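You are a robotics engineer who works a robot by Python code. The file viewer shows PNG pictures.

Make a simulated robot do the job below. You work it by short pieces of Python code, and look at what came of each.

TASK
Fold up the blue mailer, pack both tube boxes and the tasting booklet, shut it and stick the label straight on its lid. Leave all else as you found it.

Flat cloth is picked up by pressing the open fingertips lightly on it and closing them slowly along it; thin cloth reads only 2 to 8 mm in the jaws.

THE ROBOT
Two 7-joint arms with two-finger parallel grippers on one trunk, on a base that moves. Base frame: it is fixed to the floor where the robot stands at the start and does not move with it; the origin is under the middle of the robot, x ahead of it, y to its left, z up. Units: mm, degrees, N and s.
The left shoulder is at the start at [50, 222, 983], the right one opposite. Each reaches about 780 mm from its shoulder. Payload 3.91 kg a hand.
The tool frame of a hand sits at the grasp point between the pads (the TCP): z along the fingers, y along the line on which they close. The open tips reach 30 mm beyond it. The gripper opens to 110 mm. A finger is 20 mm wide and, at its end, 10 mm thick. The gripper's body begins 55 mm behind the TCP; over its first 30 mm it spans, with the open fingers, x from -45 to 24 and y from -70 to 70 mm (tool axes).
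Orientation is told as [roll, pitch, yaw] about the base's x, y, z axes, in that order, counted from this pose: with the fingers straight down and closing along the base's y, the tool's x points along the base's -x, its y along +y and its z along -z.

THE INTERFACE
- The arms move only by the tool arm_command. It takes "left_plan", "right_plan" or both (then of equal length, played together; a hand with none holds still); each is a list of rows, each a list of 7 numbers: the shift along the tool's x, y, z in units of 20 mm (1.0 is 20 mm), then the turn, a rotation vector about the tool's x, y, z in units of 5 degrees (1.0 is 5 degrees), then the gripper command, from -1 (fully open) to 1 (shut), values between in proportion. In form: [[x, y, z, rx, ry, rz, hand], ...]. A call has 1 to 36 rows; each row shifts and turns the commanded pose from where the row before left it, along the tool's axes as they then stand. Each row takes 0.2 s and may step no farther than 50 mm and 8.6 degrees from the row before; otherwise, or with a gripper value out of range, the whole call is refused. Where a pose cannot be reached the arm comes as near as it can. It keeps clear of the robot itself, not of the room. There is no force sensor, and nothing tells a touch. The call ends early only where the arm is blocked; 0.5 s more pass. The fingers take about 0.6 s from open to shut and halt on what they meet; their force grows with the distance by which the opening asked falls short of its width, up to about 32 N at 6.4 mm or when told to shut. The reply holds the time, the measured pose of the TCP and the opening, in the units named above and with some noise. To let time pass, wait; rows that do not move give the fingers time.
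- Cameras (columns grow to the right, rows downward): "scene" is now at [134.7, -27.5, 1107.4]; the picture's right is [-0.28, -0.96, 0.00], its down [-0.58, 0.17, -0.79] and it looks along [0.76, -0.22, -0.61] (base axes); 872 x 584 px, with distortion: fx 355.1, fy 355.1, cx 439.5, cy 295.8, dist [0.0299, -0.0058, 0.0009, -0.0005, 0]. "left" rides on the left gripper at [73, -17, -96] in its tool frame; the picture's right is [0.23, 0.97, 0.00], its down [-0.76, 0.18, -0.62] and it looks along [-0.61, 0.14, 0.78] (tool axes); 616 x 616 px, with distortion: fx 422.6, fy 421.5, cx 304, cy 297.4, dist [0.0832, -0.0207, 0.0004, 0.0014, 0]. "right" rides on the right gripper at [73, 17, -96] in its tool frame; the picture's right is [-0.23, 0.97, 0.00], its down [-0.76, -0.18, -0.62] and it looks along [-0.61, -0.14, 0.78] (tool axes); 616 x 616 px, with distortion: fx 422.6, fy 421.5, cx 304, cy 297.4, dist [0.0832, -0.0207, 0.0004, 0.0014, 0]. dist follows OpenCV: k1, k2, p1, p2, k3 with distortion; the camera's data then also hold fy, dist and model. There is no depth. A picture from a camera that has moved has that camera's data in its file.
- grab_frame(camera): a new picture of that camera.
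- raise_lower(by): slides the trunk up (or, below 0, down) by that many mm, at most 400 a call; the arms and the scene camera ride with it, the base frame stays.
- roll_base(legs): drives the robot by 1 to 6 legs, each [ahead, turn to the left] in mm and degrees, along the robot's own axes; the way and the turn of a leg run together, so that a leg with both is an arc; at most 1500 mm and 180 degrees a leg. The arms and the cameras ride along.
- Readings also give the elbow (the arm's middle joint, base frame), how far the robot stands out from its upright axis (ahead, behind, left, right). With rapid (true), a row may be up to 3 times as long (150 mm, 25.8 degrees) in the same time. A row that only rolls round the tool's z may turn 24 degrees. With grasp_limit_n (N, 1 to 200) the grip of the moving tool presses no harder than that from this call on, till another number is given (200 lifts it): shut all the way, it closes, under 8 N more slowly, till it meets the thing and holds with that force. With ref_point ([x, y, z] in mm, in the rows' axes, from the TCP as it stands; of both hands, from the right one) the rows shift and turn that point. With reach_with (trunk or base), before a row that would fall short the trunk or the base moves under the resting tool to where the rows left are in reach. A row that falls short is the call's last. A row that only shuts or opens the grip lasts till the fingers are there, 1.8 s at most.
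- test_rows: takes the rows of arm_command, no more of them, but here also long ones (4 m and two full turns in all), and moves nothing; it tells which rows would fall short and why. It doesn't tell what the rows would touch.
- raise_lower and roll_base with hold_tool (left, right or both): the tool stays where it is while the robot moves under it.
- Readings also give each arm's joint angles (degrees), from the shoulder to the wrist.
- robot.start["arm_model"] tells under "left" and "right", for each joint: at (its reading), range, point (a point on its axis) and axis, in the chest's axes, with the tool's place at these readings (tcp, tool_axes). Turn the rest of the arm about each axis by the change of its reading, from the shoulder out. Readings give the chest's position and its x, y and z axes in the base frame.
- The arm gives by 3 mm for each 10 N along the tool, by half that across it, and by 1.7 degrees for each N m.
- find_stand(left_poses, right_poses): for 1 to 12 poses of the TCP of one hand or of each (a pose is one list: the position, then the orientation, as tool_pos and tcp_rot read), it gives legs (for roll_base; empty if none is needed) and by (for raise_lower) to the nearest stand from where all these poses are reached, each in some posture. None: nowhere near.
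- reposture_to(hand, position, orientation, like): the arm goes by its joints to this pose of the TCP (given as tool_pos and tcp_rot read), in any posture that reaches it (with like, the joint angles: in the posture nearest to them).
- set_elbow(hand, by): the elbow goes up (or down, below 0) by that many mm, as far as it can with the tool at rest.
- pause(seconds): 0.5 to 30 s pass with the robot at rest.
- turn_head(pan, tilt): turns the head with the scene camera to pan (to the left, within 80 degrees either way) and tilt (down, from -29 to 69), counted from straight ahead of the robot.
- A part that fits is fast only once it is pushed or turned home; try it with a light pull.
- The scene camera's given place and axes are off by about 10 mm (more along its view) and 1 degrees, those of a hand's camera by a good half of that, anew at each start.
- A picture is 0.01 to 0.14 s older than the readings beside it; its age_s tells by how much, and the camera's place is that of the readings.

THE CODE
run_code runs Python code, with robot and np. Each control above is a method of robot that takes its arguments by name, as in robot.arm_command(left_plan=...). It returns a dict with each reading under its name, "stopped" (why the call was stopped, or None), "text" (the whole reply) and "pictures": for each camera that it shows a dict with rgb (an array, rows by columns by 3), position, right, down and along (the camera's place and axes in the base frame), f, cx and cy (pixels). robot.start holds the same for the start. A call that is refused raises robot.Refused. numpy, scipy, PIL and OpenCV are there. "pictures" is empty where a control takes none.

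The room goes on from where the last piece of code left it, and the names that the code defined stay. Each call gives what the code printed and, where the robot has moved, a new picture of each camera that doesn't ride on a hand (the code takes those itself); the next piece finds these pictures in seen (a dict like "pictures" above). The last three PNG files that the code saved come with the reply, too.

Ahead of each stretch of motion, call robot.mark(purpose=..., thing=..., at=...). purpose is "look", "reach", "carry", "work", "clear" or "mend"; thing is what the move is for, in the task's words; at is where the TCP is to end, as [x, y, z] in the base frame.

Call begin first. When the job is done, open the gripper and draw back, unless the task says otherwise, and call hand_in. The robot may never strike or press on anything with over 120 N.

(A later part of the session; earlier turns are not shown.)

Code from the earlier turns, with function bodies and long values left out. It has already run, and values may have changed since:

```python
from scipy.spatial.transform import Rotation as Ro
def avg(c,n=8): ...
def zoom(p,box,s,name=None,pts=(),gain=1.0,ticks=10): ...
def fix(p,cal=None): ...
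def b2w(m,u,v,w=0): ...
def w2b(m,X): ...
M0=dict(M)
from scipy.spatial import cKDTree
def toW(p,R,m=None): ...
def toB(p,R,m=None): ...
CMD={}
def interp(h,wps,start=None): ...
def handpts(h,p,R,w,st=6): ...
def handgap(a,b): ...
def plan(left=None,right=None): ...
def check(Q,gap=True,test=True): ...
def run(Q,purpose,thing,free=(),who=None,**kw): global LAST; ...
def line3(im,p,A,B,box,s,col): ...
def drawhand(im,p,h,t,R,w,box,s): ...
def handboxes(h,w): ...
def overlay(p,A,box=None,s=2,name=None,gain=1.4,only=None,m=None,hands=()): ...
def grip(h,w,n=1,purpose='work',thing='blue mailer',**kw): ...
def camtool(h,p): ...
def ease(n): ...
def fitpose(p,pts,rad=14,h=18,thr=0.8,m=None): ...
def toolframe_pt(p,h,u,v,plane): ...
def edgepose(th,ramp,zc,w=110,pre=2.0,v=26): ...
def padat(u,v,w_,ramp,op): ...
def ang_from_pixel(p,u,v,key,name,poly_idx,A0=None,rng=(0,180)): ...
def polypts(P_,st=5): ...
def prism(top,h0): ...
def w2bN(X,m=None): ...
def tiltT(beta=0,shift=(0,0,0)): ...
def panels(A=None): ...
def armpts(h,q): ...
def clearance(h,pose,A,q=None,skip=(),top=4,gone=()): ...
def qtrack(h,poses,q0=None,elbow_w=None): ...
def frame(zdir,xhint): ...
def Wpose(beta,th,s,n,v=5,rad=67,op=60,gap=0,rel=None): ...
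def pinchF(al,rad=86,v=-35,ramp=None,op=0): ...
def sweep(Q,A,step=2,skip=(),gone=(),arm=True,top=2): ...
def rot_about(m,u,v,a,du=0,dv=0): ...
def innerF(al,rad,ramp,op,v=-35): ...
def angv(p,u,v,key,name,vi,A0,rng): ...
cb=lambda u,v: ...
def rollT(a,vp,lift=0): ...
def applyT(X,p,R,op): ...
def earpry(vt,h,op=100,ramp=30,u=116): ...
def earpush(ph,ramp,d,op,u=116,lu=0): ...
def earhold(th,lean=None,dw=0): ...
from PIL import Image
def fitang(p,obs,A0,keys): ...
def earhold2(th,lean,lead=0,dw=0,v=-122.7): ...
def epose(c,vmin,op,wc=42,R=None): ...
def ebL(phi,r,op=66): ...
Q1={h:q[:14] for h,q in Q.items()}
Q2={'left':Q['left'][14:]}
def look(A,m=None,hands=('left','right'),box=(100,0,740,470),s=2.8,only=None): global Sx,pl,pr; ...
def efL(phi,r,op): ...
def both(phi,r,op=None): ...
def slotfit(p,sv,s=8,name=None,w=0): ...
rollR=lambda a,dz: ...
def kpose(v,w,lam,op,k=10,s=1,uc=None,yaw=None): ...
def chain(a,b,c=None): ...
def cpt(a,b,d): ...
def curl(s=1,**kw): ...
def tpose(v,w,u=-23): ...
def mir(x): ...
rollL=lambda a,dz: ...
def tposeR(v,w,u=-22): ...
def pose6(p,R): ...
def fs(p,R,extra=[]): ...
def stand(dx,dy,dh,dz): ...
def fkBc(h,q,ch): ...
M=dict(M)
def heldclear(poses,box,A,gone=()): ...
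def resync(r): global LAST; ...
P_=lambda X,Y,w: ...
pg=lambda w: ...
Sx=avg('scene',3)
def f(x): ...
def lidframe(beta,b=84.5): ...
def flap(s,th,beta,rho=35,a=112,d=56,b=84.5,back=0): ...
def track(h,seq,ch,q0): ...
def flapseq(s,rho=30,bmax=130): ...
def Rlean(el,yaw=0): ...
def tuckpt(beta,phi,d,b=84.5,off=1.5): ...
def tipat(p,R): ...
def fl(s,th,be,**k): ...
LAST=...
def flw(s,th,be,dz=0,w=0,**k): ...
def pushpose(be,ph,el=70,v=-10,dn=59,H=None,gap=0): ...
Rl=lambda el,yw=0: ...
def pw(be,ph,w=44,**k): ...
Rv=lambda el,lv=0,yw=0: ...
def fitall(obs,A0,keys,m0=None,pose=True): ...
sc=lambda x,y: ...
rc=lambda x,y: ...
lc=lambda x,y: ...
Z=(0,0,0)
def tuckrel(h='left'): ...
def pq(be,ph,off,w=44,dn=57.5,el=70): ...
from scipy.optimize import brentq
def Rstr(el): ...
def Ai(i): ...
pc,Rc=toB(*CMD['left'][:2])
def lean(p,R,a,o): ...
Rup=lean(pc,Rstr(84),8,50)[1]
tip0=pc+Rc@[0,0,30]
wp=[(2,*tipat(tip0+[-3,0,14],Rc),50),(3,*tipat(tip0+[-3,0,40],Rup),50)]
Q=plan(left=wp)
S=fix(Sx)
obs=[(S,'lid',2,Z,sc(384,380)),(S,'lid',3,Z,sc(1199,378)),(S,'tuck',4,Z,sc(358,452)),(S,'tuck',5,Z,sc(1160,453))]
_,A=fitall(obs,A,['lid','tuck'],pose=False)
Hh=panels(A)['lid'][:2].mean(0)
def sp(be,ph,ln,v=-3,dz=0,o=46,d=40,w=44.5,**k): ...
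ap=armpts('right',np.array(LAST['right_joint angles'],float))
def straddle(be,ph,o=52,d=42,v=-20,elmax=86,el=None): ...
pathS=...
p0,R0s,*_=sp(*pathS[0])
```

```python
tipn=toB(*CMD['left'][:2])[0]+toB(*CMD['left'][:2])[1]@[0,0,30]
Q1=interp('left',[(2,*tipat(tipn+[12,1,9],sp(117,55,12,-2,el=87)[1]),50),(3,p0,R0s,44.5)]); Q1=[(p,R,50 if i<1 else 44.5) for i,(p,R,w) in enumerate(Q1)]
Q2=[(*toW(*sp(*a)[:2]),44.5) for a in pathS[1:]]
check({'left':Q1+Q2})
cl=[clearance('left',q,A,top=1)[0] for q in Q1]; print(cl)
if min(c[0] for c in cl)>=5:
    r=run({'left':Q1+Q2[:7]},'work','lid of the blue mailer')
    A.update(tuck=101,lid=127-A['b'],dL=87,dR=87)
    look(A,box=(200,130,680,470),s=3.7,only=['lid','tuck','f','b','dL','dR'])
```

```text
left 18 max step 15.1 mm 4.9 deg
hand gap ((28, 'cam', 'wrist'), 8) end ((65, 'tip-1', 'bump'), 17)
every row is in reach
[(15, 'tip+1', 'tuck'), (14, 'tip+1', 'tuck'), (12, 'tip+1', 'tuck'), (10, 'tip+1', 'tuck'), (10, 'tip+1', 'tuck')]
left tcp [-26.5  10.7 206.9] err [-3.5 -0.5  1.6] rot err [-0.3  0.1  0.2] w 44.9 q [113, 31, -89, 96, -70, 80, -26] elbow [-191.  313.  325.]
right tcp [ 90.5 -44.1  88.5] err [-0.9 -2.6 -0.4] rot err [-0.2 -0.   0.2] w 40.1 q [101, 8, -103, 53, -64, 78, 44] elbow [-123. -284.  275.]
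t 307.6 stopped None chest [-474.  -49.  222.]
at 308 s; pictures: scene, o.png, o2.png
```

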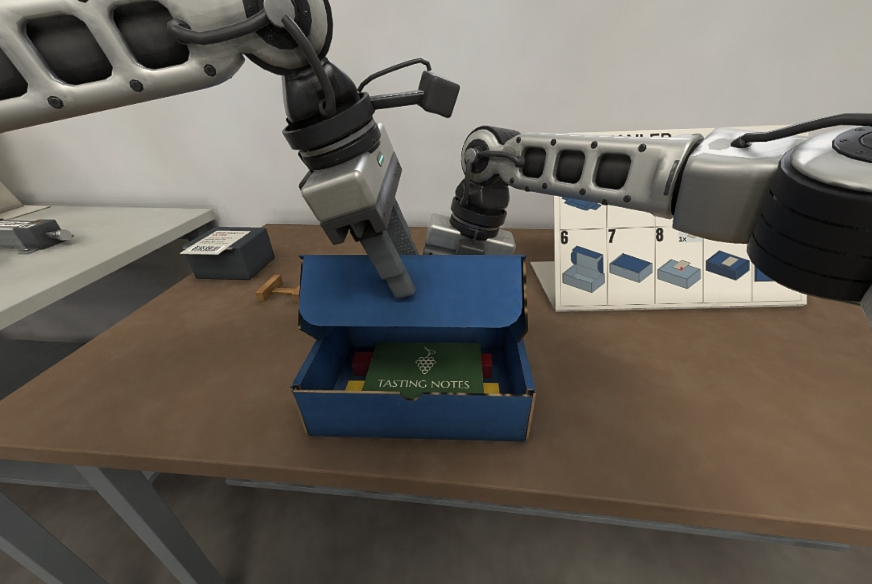

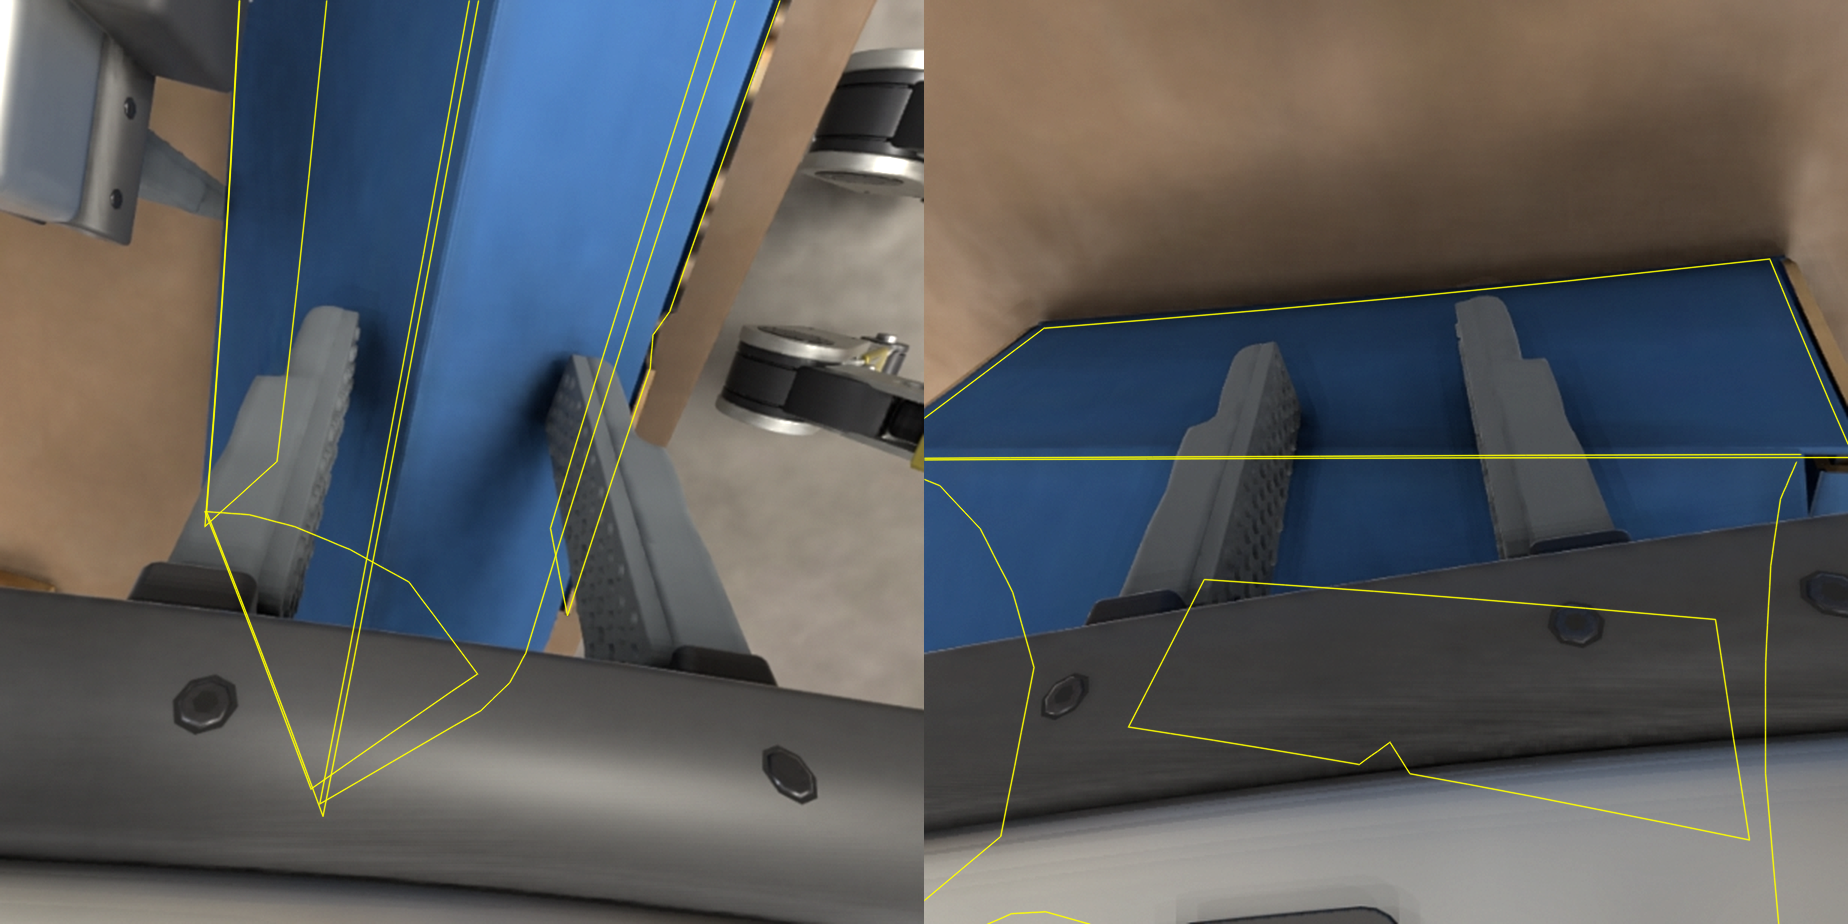

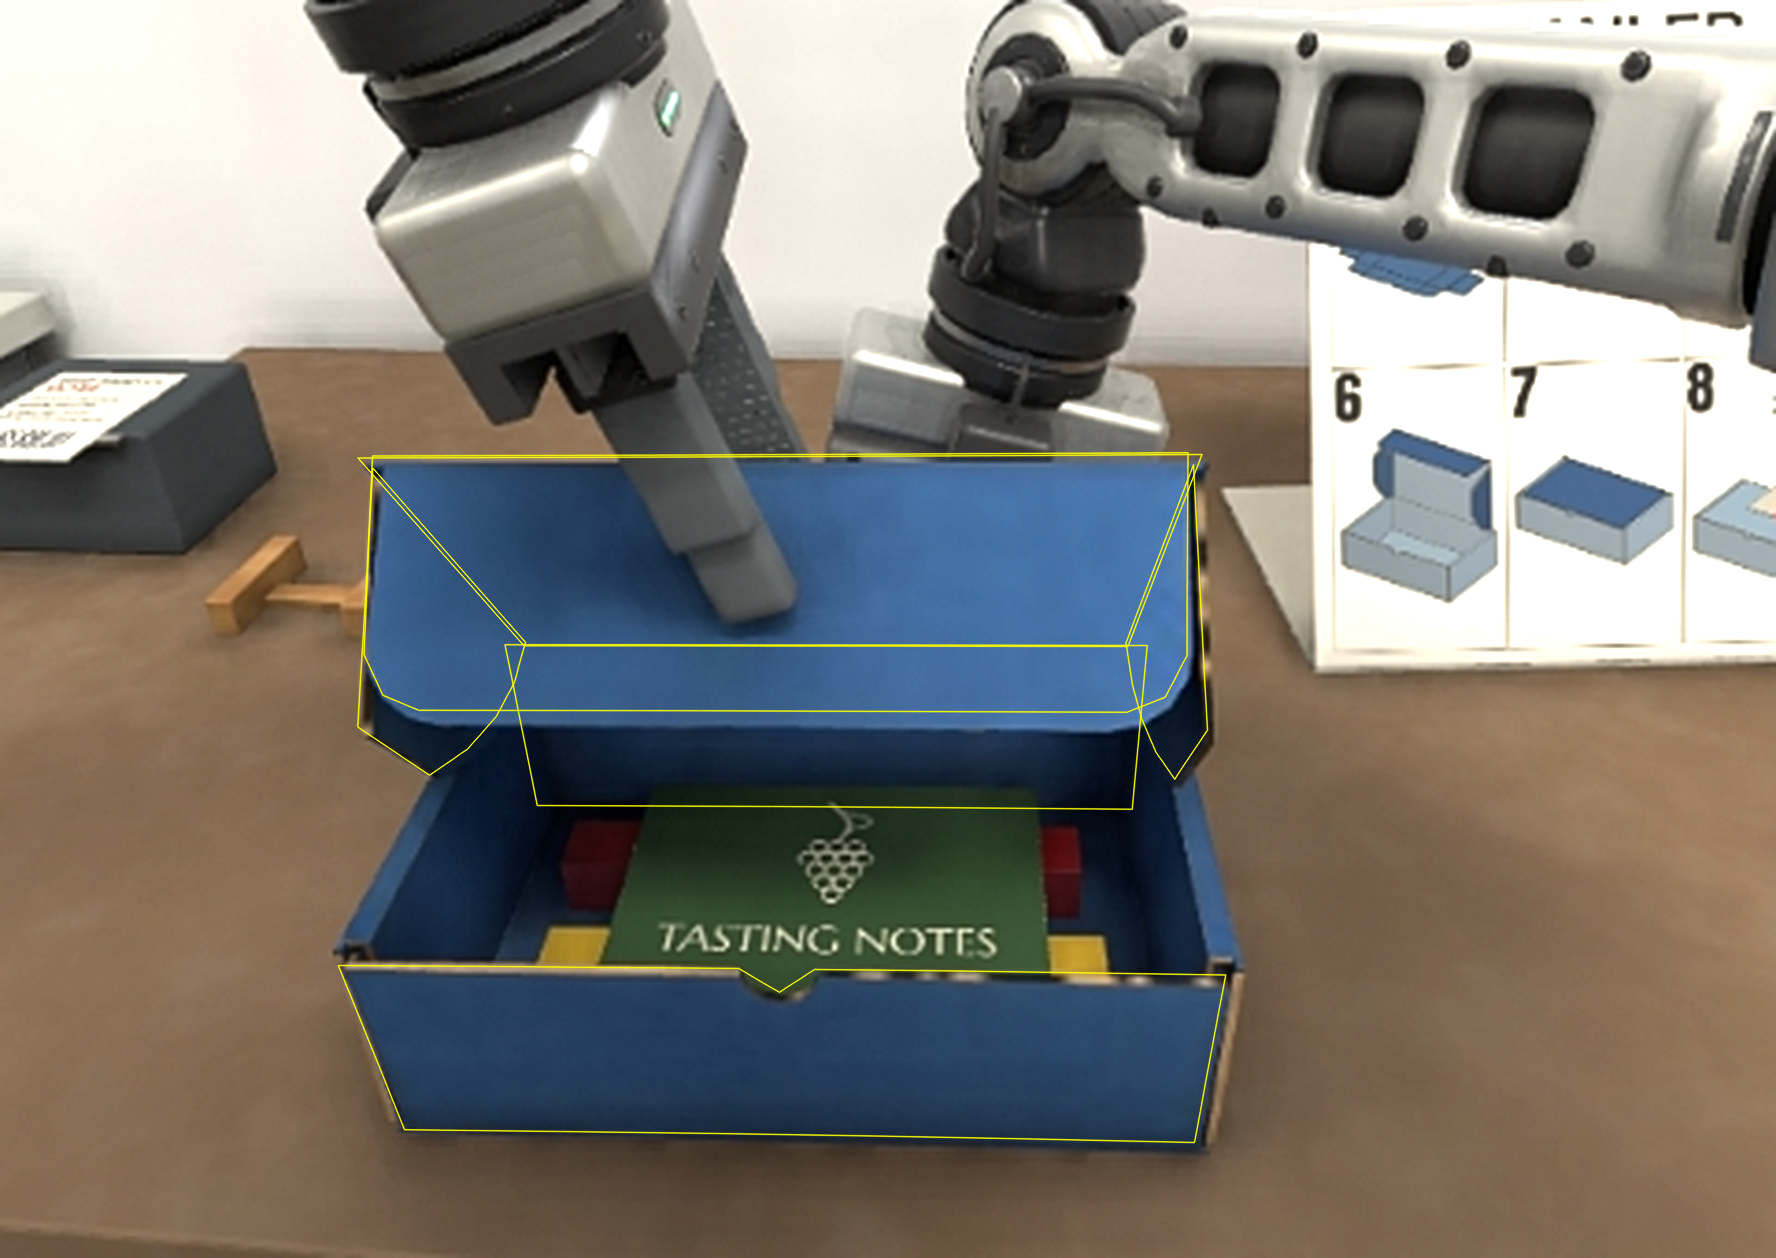

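```python
Q3=[]
for i,a in enumerate(pathS[8:]):
    p,R,*_=sp(*a); Q3.append((*toW(p+[min(2,0.7*(i+1)),0,-min(1,0.3*(i+1))],R),44.5))
check({'left':Q3})
r=run({'left':Q3},'work','lid of the blue mailer')
A.update(tuck=105,lid=149-A['b'],dL=88,dR=88)
look(A,box=(260,240,560,450),s=6,only=['lid','tuck','f','b','dL','dR'])
```

```text
left 6 max step 11.7 mm 4.9 deg
hand gap ((46, 'tip-1', 'bump'), 0) end ((63, 'tip-1', 'bump'), 5)
every row is in reach
left tcp [-60.2  -3.7 155.4] err [-3.  -1.7  0.9] rot err [0.2 0.2 0.1] w 44.9 q [119, 25, -99, 118, -96, 79, 2] elbow [-190.  287.  353.]
right tcp [ 93.  -42.8  89.2] err [ 1.6 -1.4  0.3] rot err [-0.3  0.  -0.1] w 40.2 q [101, 8, -103, 53, -64, 78, 44] elbow [-123. -284.  275.]
t 309.2 stopped None chest [-474.  -49.  222.]
at 309 s; pictures: scene, o.png, o2.png
```

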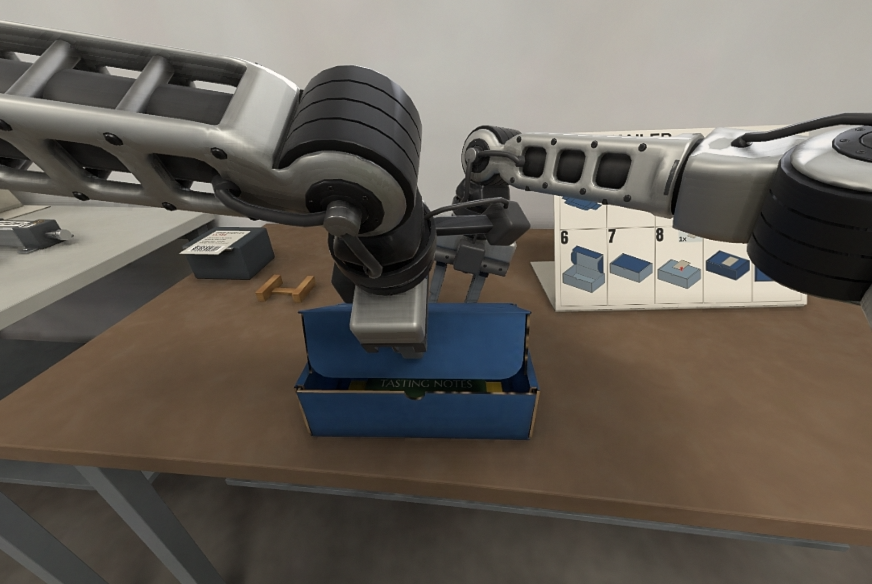

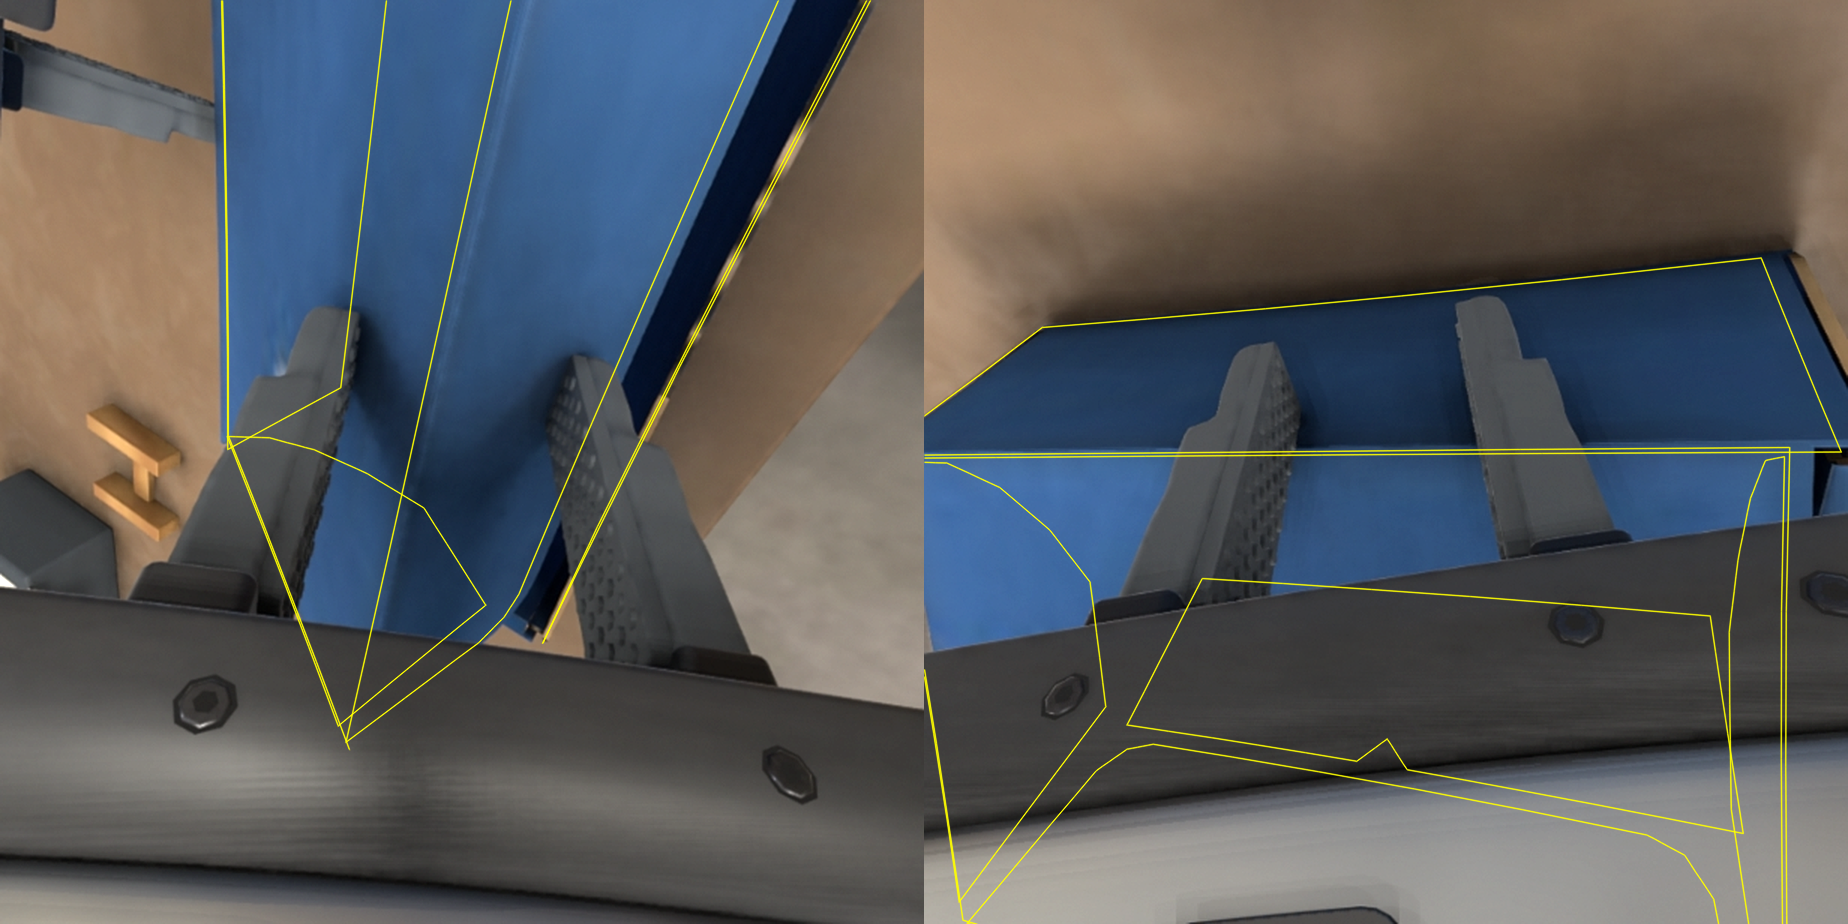

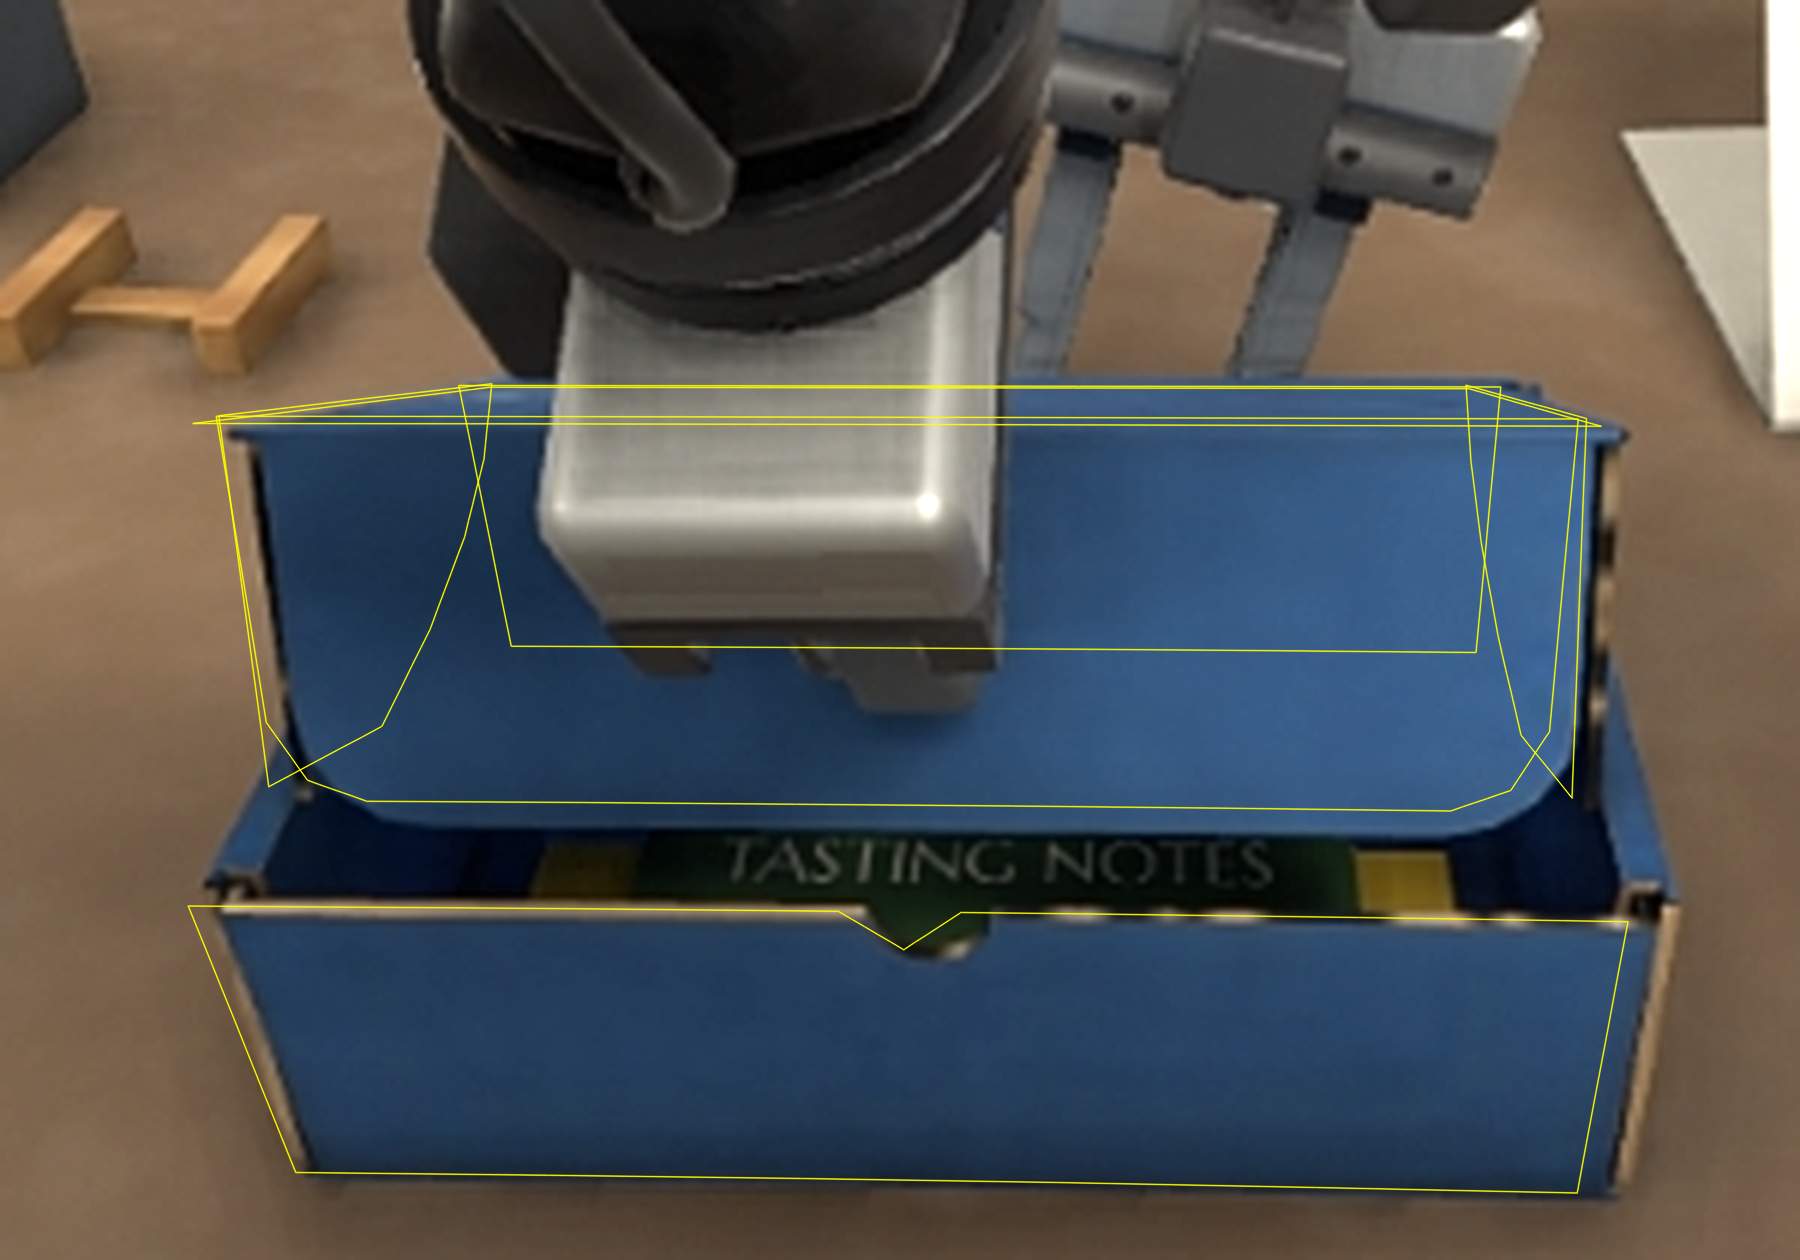

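```python
Q4=[]
for a in[(152,104.5,1,-4,0),(155,103.5,0,-4,0),(157.8,102.3,0,-4,0),(160,101,0,-4,0)]:
    p,R,w,el,e,g=sp(*a); print(round(el),round(e)); Q4.append((*toW(p+[2,0,-1],R),44.5))
check({'left':Q4})
r=run({'left':Q4},'work','lid of the blue mailer')
A.update(tuck=101,lid=160-A['b'])
look(A,box=(260,240,560,450),s=6,only=['lid','tuck','f','b'])
```

```text
56 30
53 29
49 28
47 27
left 4 max step 8.7 mm 3.5 deg
hand gap ((67, 'tip-1', 'bump'), 0) end ((81, 'tip-1', 'bump'), 3)
every row is in reach
left tcp [-74.9  -5.2 127.6] err [-1.8 -1.2  0.8] rot err [-0.2 -0.  -0.2] w 44.9 q [120, 20, -106, 128, -113, 81, 20] elbow [-182.  266.  357.]
right tcp [ 93.  -42.8  89.3] err [ 1.6 -1.4  0.4] rot err [-0.3  0.1 -0. ] w 40.4 q [101, 8, -103, 53, -64, 78, 44] elbow [-123. -284.  275.]
t 310.4 stopped None chest [-473.  -49.  222.]
at 310 s; pictures: scene, o.png, o2.png
```

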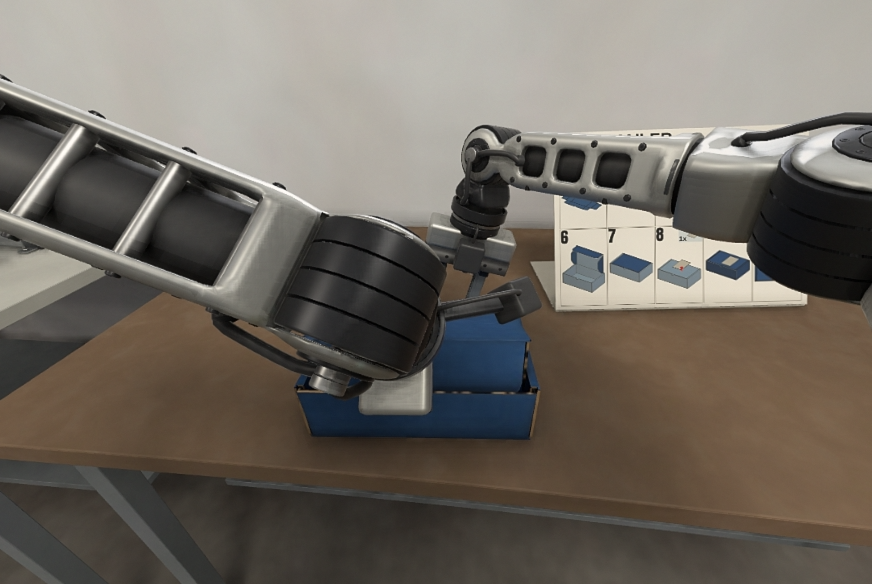

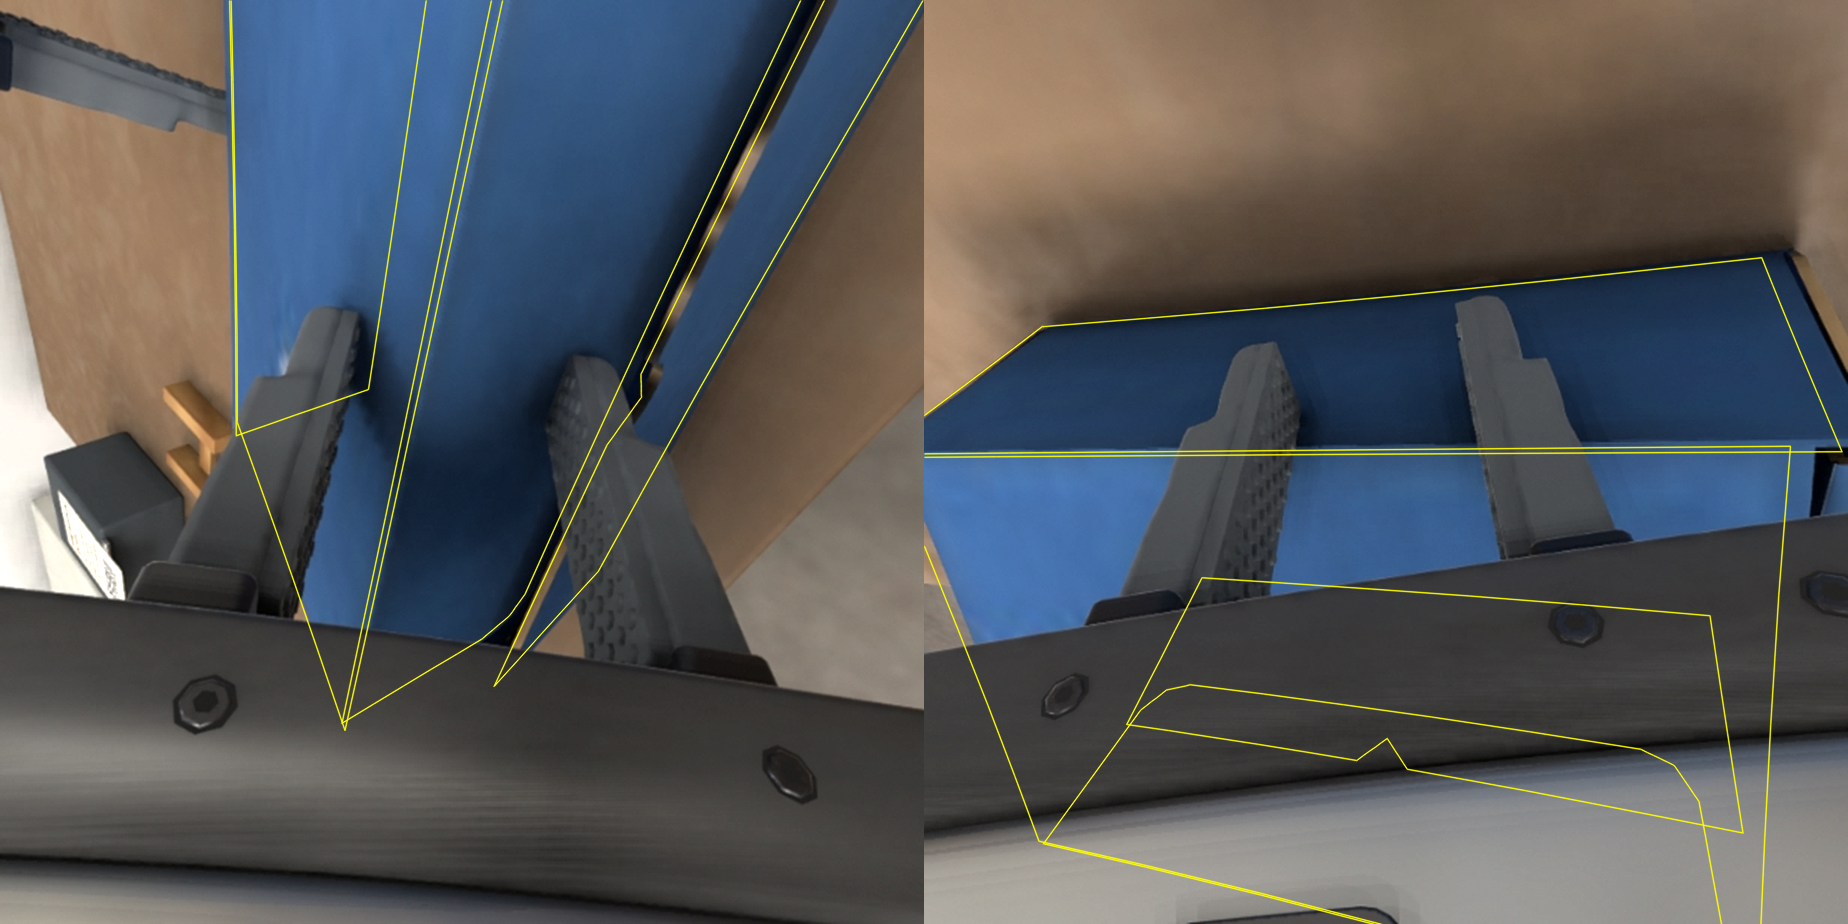

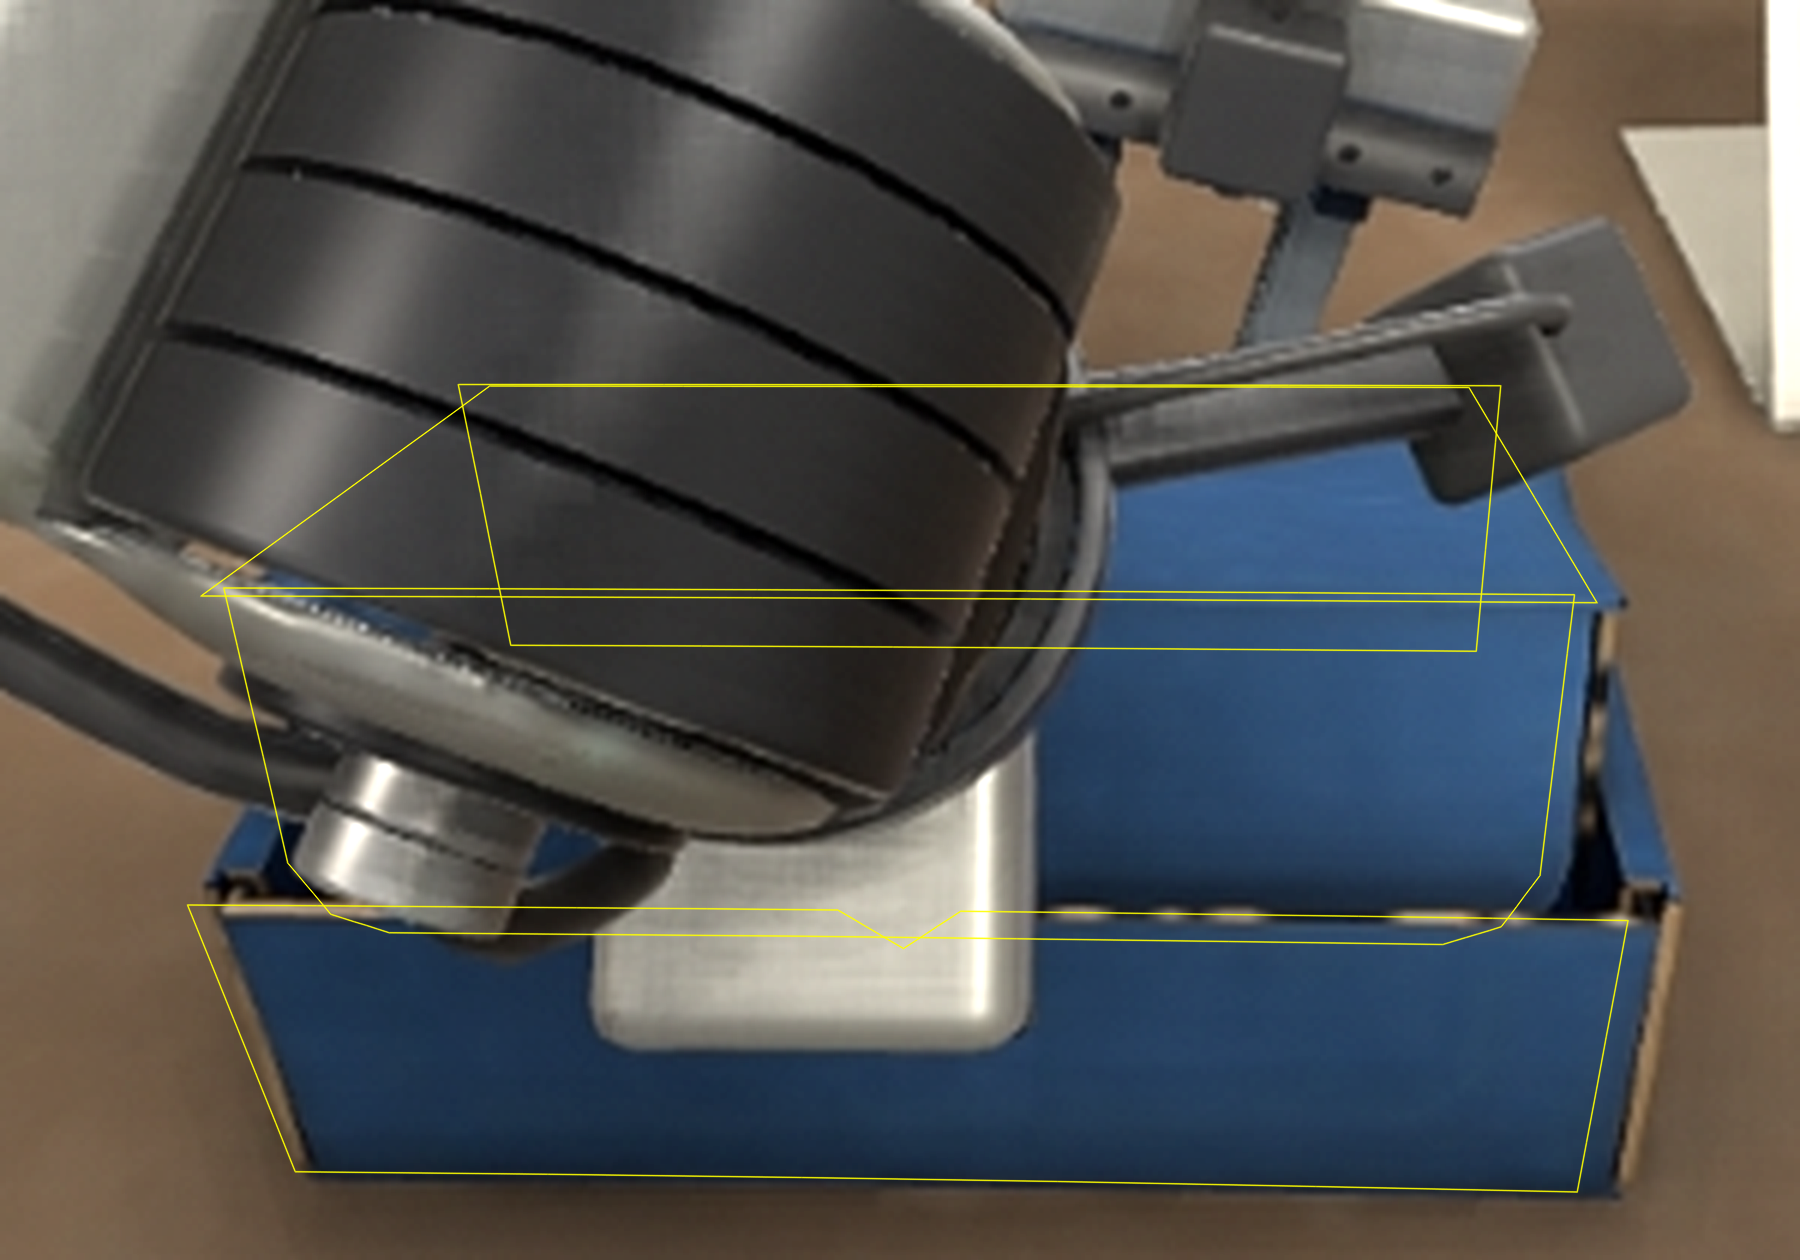

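```python
def lidpress(be,el,o=45,e=27,v=-4,off=(2,0,-1)):
    ea=np.array([np.cos(np.radians(be)),0,np.sin(np.radians(be))]); nl=np.array([ea[2],0,-ea[0]])
    P2=Hh+(152-e)*ea+1.5*nl; yp=np.array([np.sin(np.radians(el)),0,np.cos(np.radians(el))])
    p,R=tipat(P2-o/2*yp+[0,v,0]+np.array(off,float),Rstr(el)); return p,R
Q5=[]
for be,el,o,w in[(161.3,53,46,44.5),(163,61,45.5,44.5),(165,69,45,44.5),(167.5,77,45,44.5),(170.5,84,45,44.5),(173.5,88,50,56),(176.5,89,56,56),(179,89,56,56),(181,89,56,56)]:
    Q5.append((*toW(*lidpress(be,el,o)),w))
check({'left':Q5})
r=run({'left':Q5},'work','lid of the blue mailer')
A.update(tuck=88,lid=180-A['b'])
look(A,box=(260,240,560,450),s=6,only=['lid','f','b','sL','sR'])
```

```text
left 9 max step 6.9 mm 8.0 deg
hand gap ((63, 'rail', 'bump'), 5) end ((66, 'rail', 'bump'), 8)
every row is in reach
left tcp [-73.3  -2.9 106.2] err [-1.1  1.1  0.9] rot err [ 0.  -0.2  0.2] w 55.8 q [110, 21, -99, 101, -73, 84, -14] elbow [-168.  275.  315.]
right tcp [ 92.2 -43.   89. ] err [ 0.8 -1.6  0.1] rot err [0.  0.  0.1] w 39.9 q [102, 8, -102, 53, -64, 78, 44] elbow [-123. -284.  275.]
t 312.4 stopped None chest [-474.  -51.  220.]
at 312 s; pictures: scene, o.png, o2.png
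```

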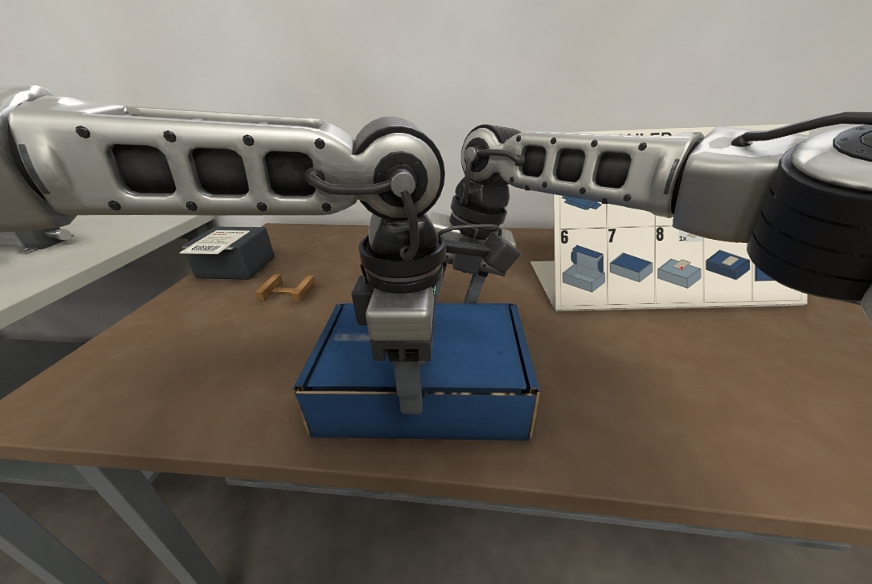

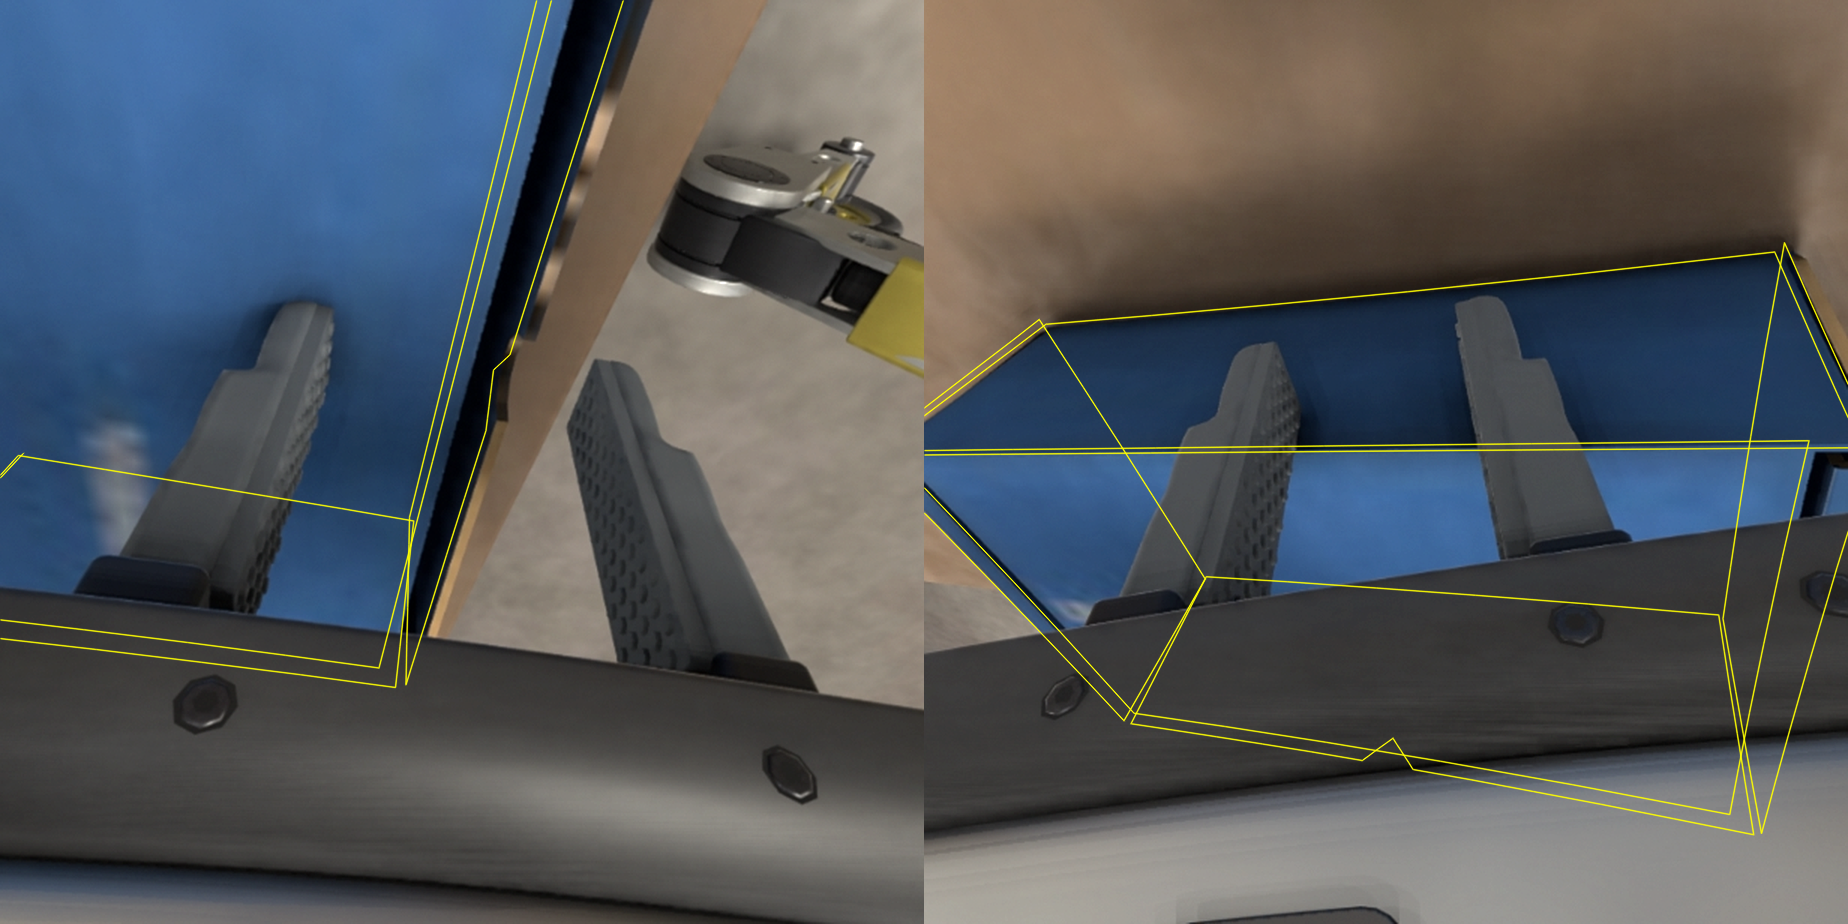

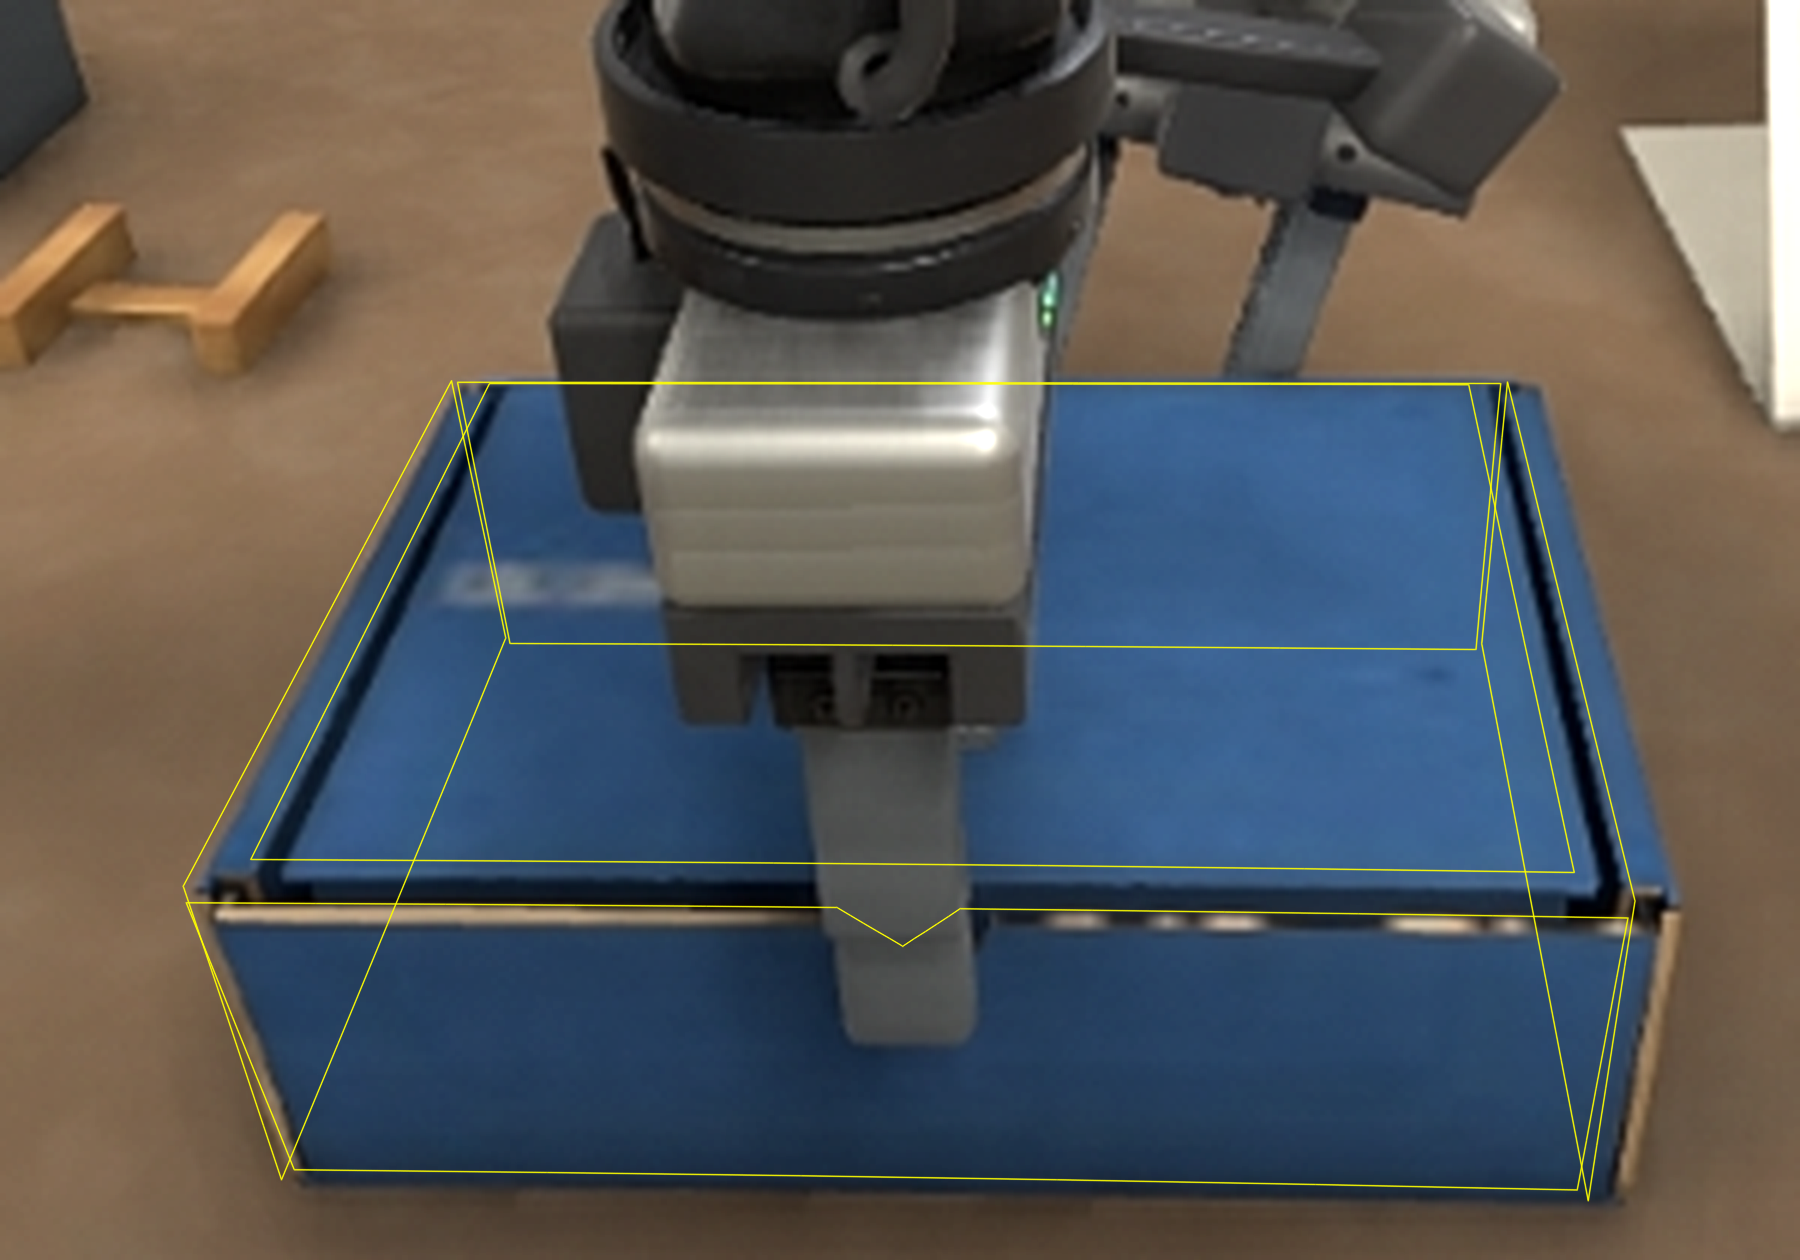

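```python
S=fix(avg('scene',8))
LW=np.array([b2w(M0,233.4,398.4,71),b2w(M0,241,472.7,71),b2w(M0,359.4,463.3,71)]); LW=np.vstack([LW,LW[0]+LW[2]-LW[1]])
print(w2bN(LW).round(1), M0['z'],M['z'])
box=(150,205,330,315); im=zoom(S,box,10,gain=1.3)
Image.fromarray(im).save('z0.png')
for i in range(4): line3(im,S,LW[i],LW[(i+1)%4],box,10,(255,255,0))
Image.fromarray(im).save('z.png')
print(w2b(M,S['position']))
```

```text
[[262.6 403.   69.7]
 [264.8 477.7  69.7]
 [383.6 476.8  69.7]
 [381.4 402.2  69.7]] 780.2720321059325 781.5720321059324
[-339.04340402  -46.52996763  350.81640492]
at 312 s; pictures: z0.png, z.png
```

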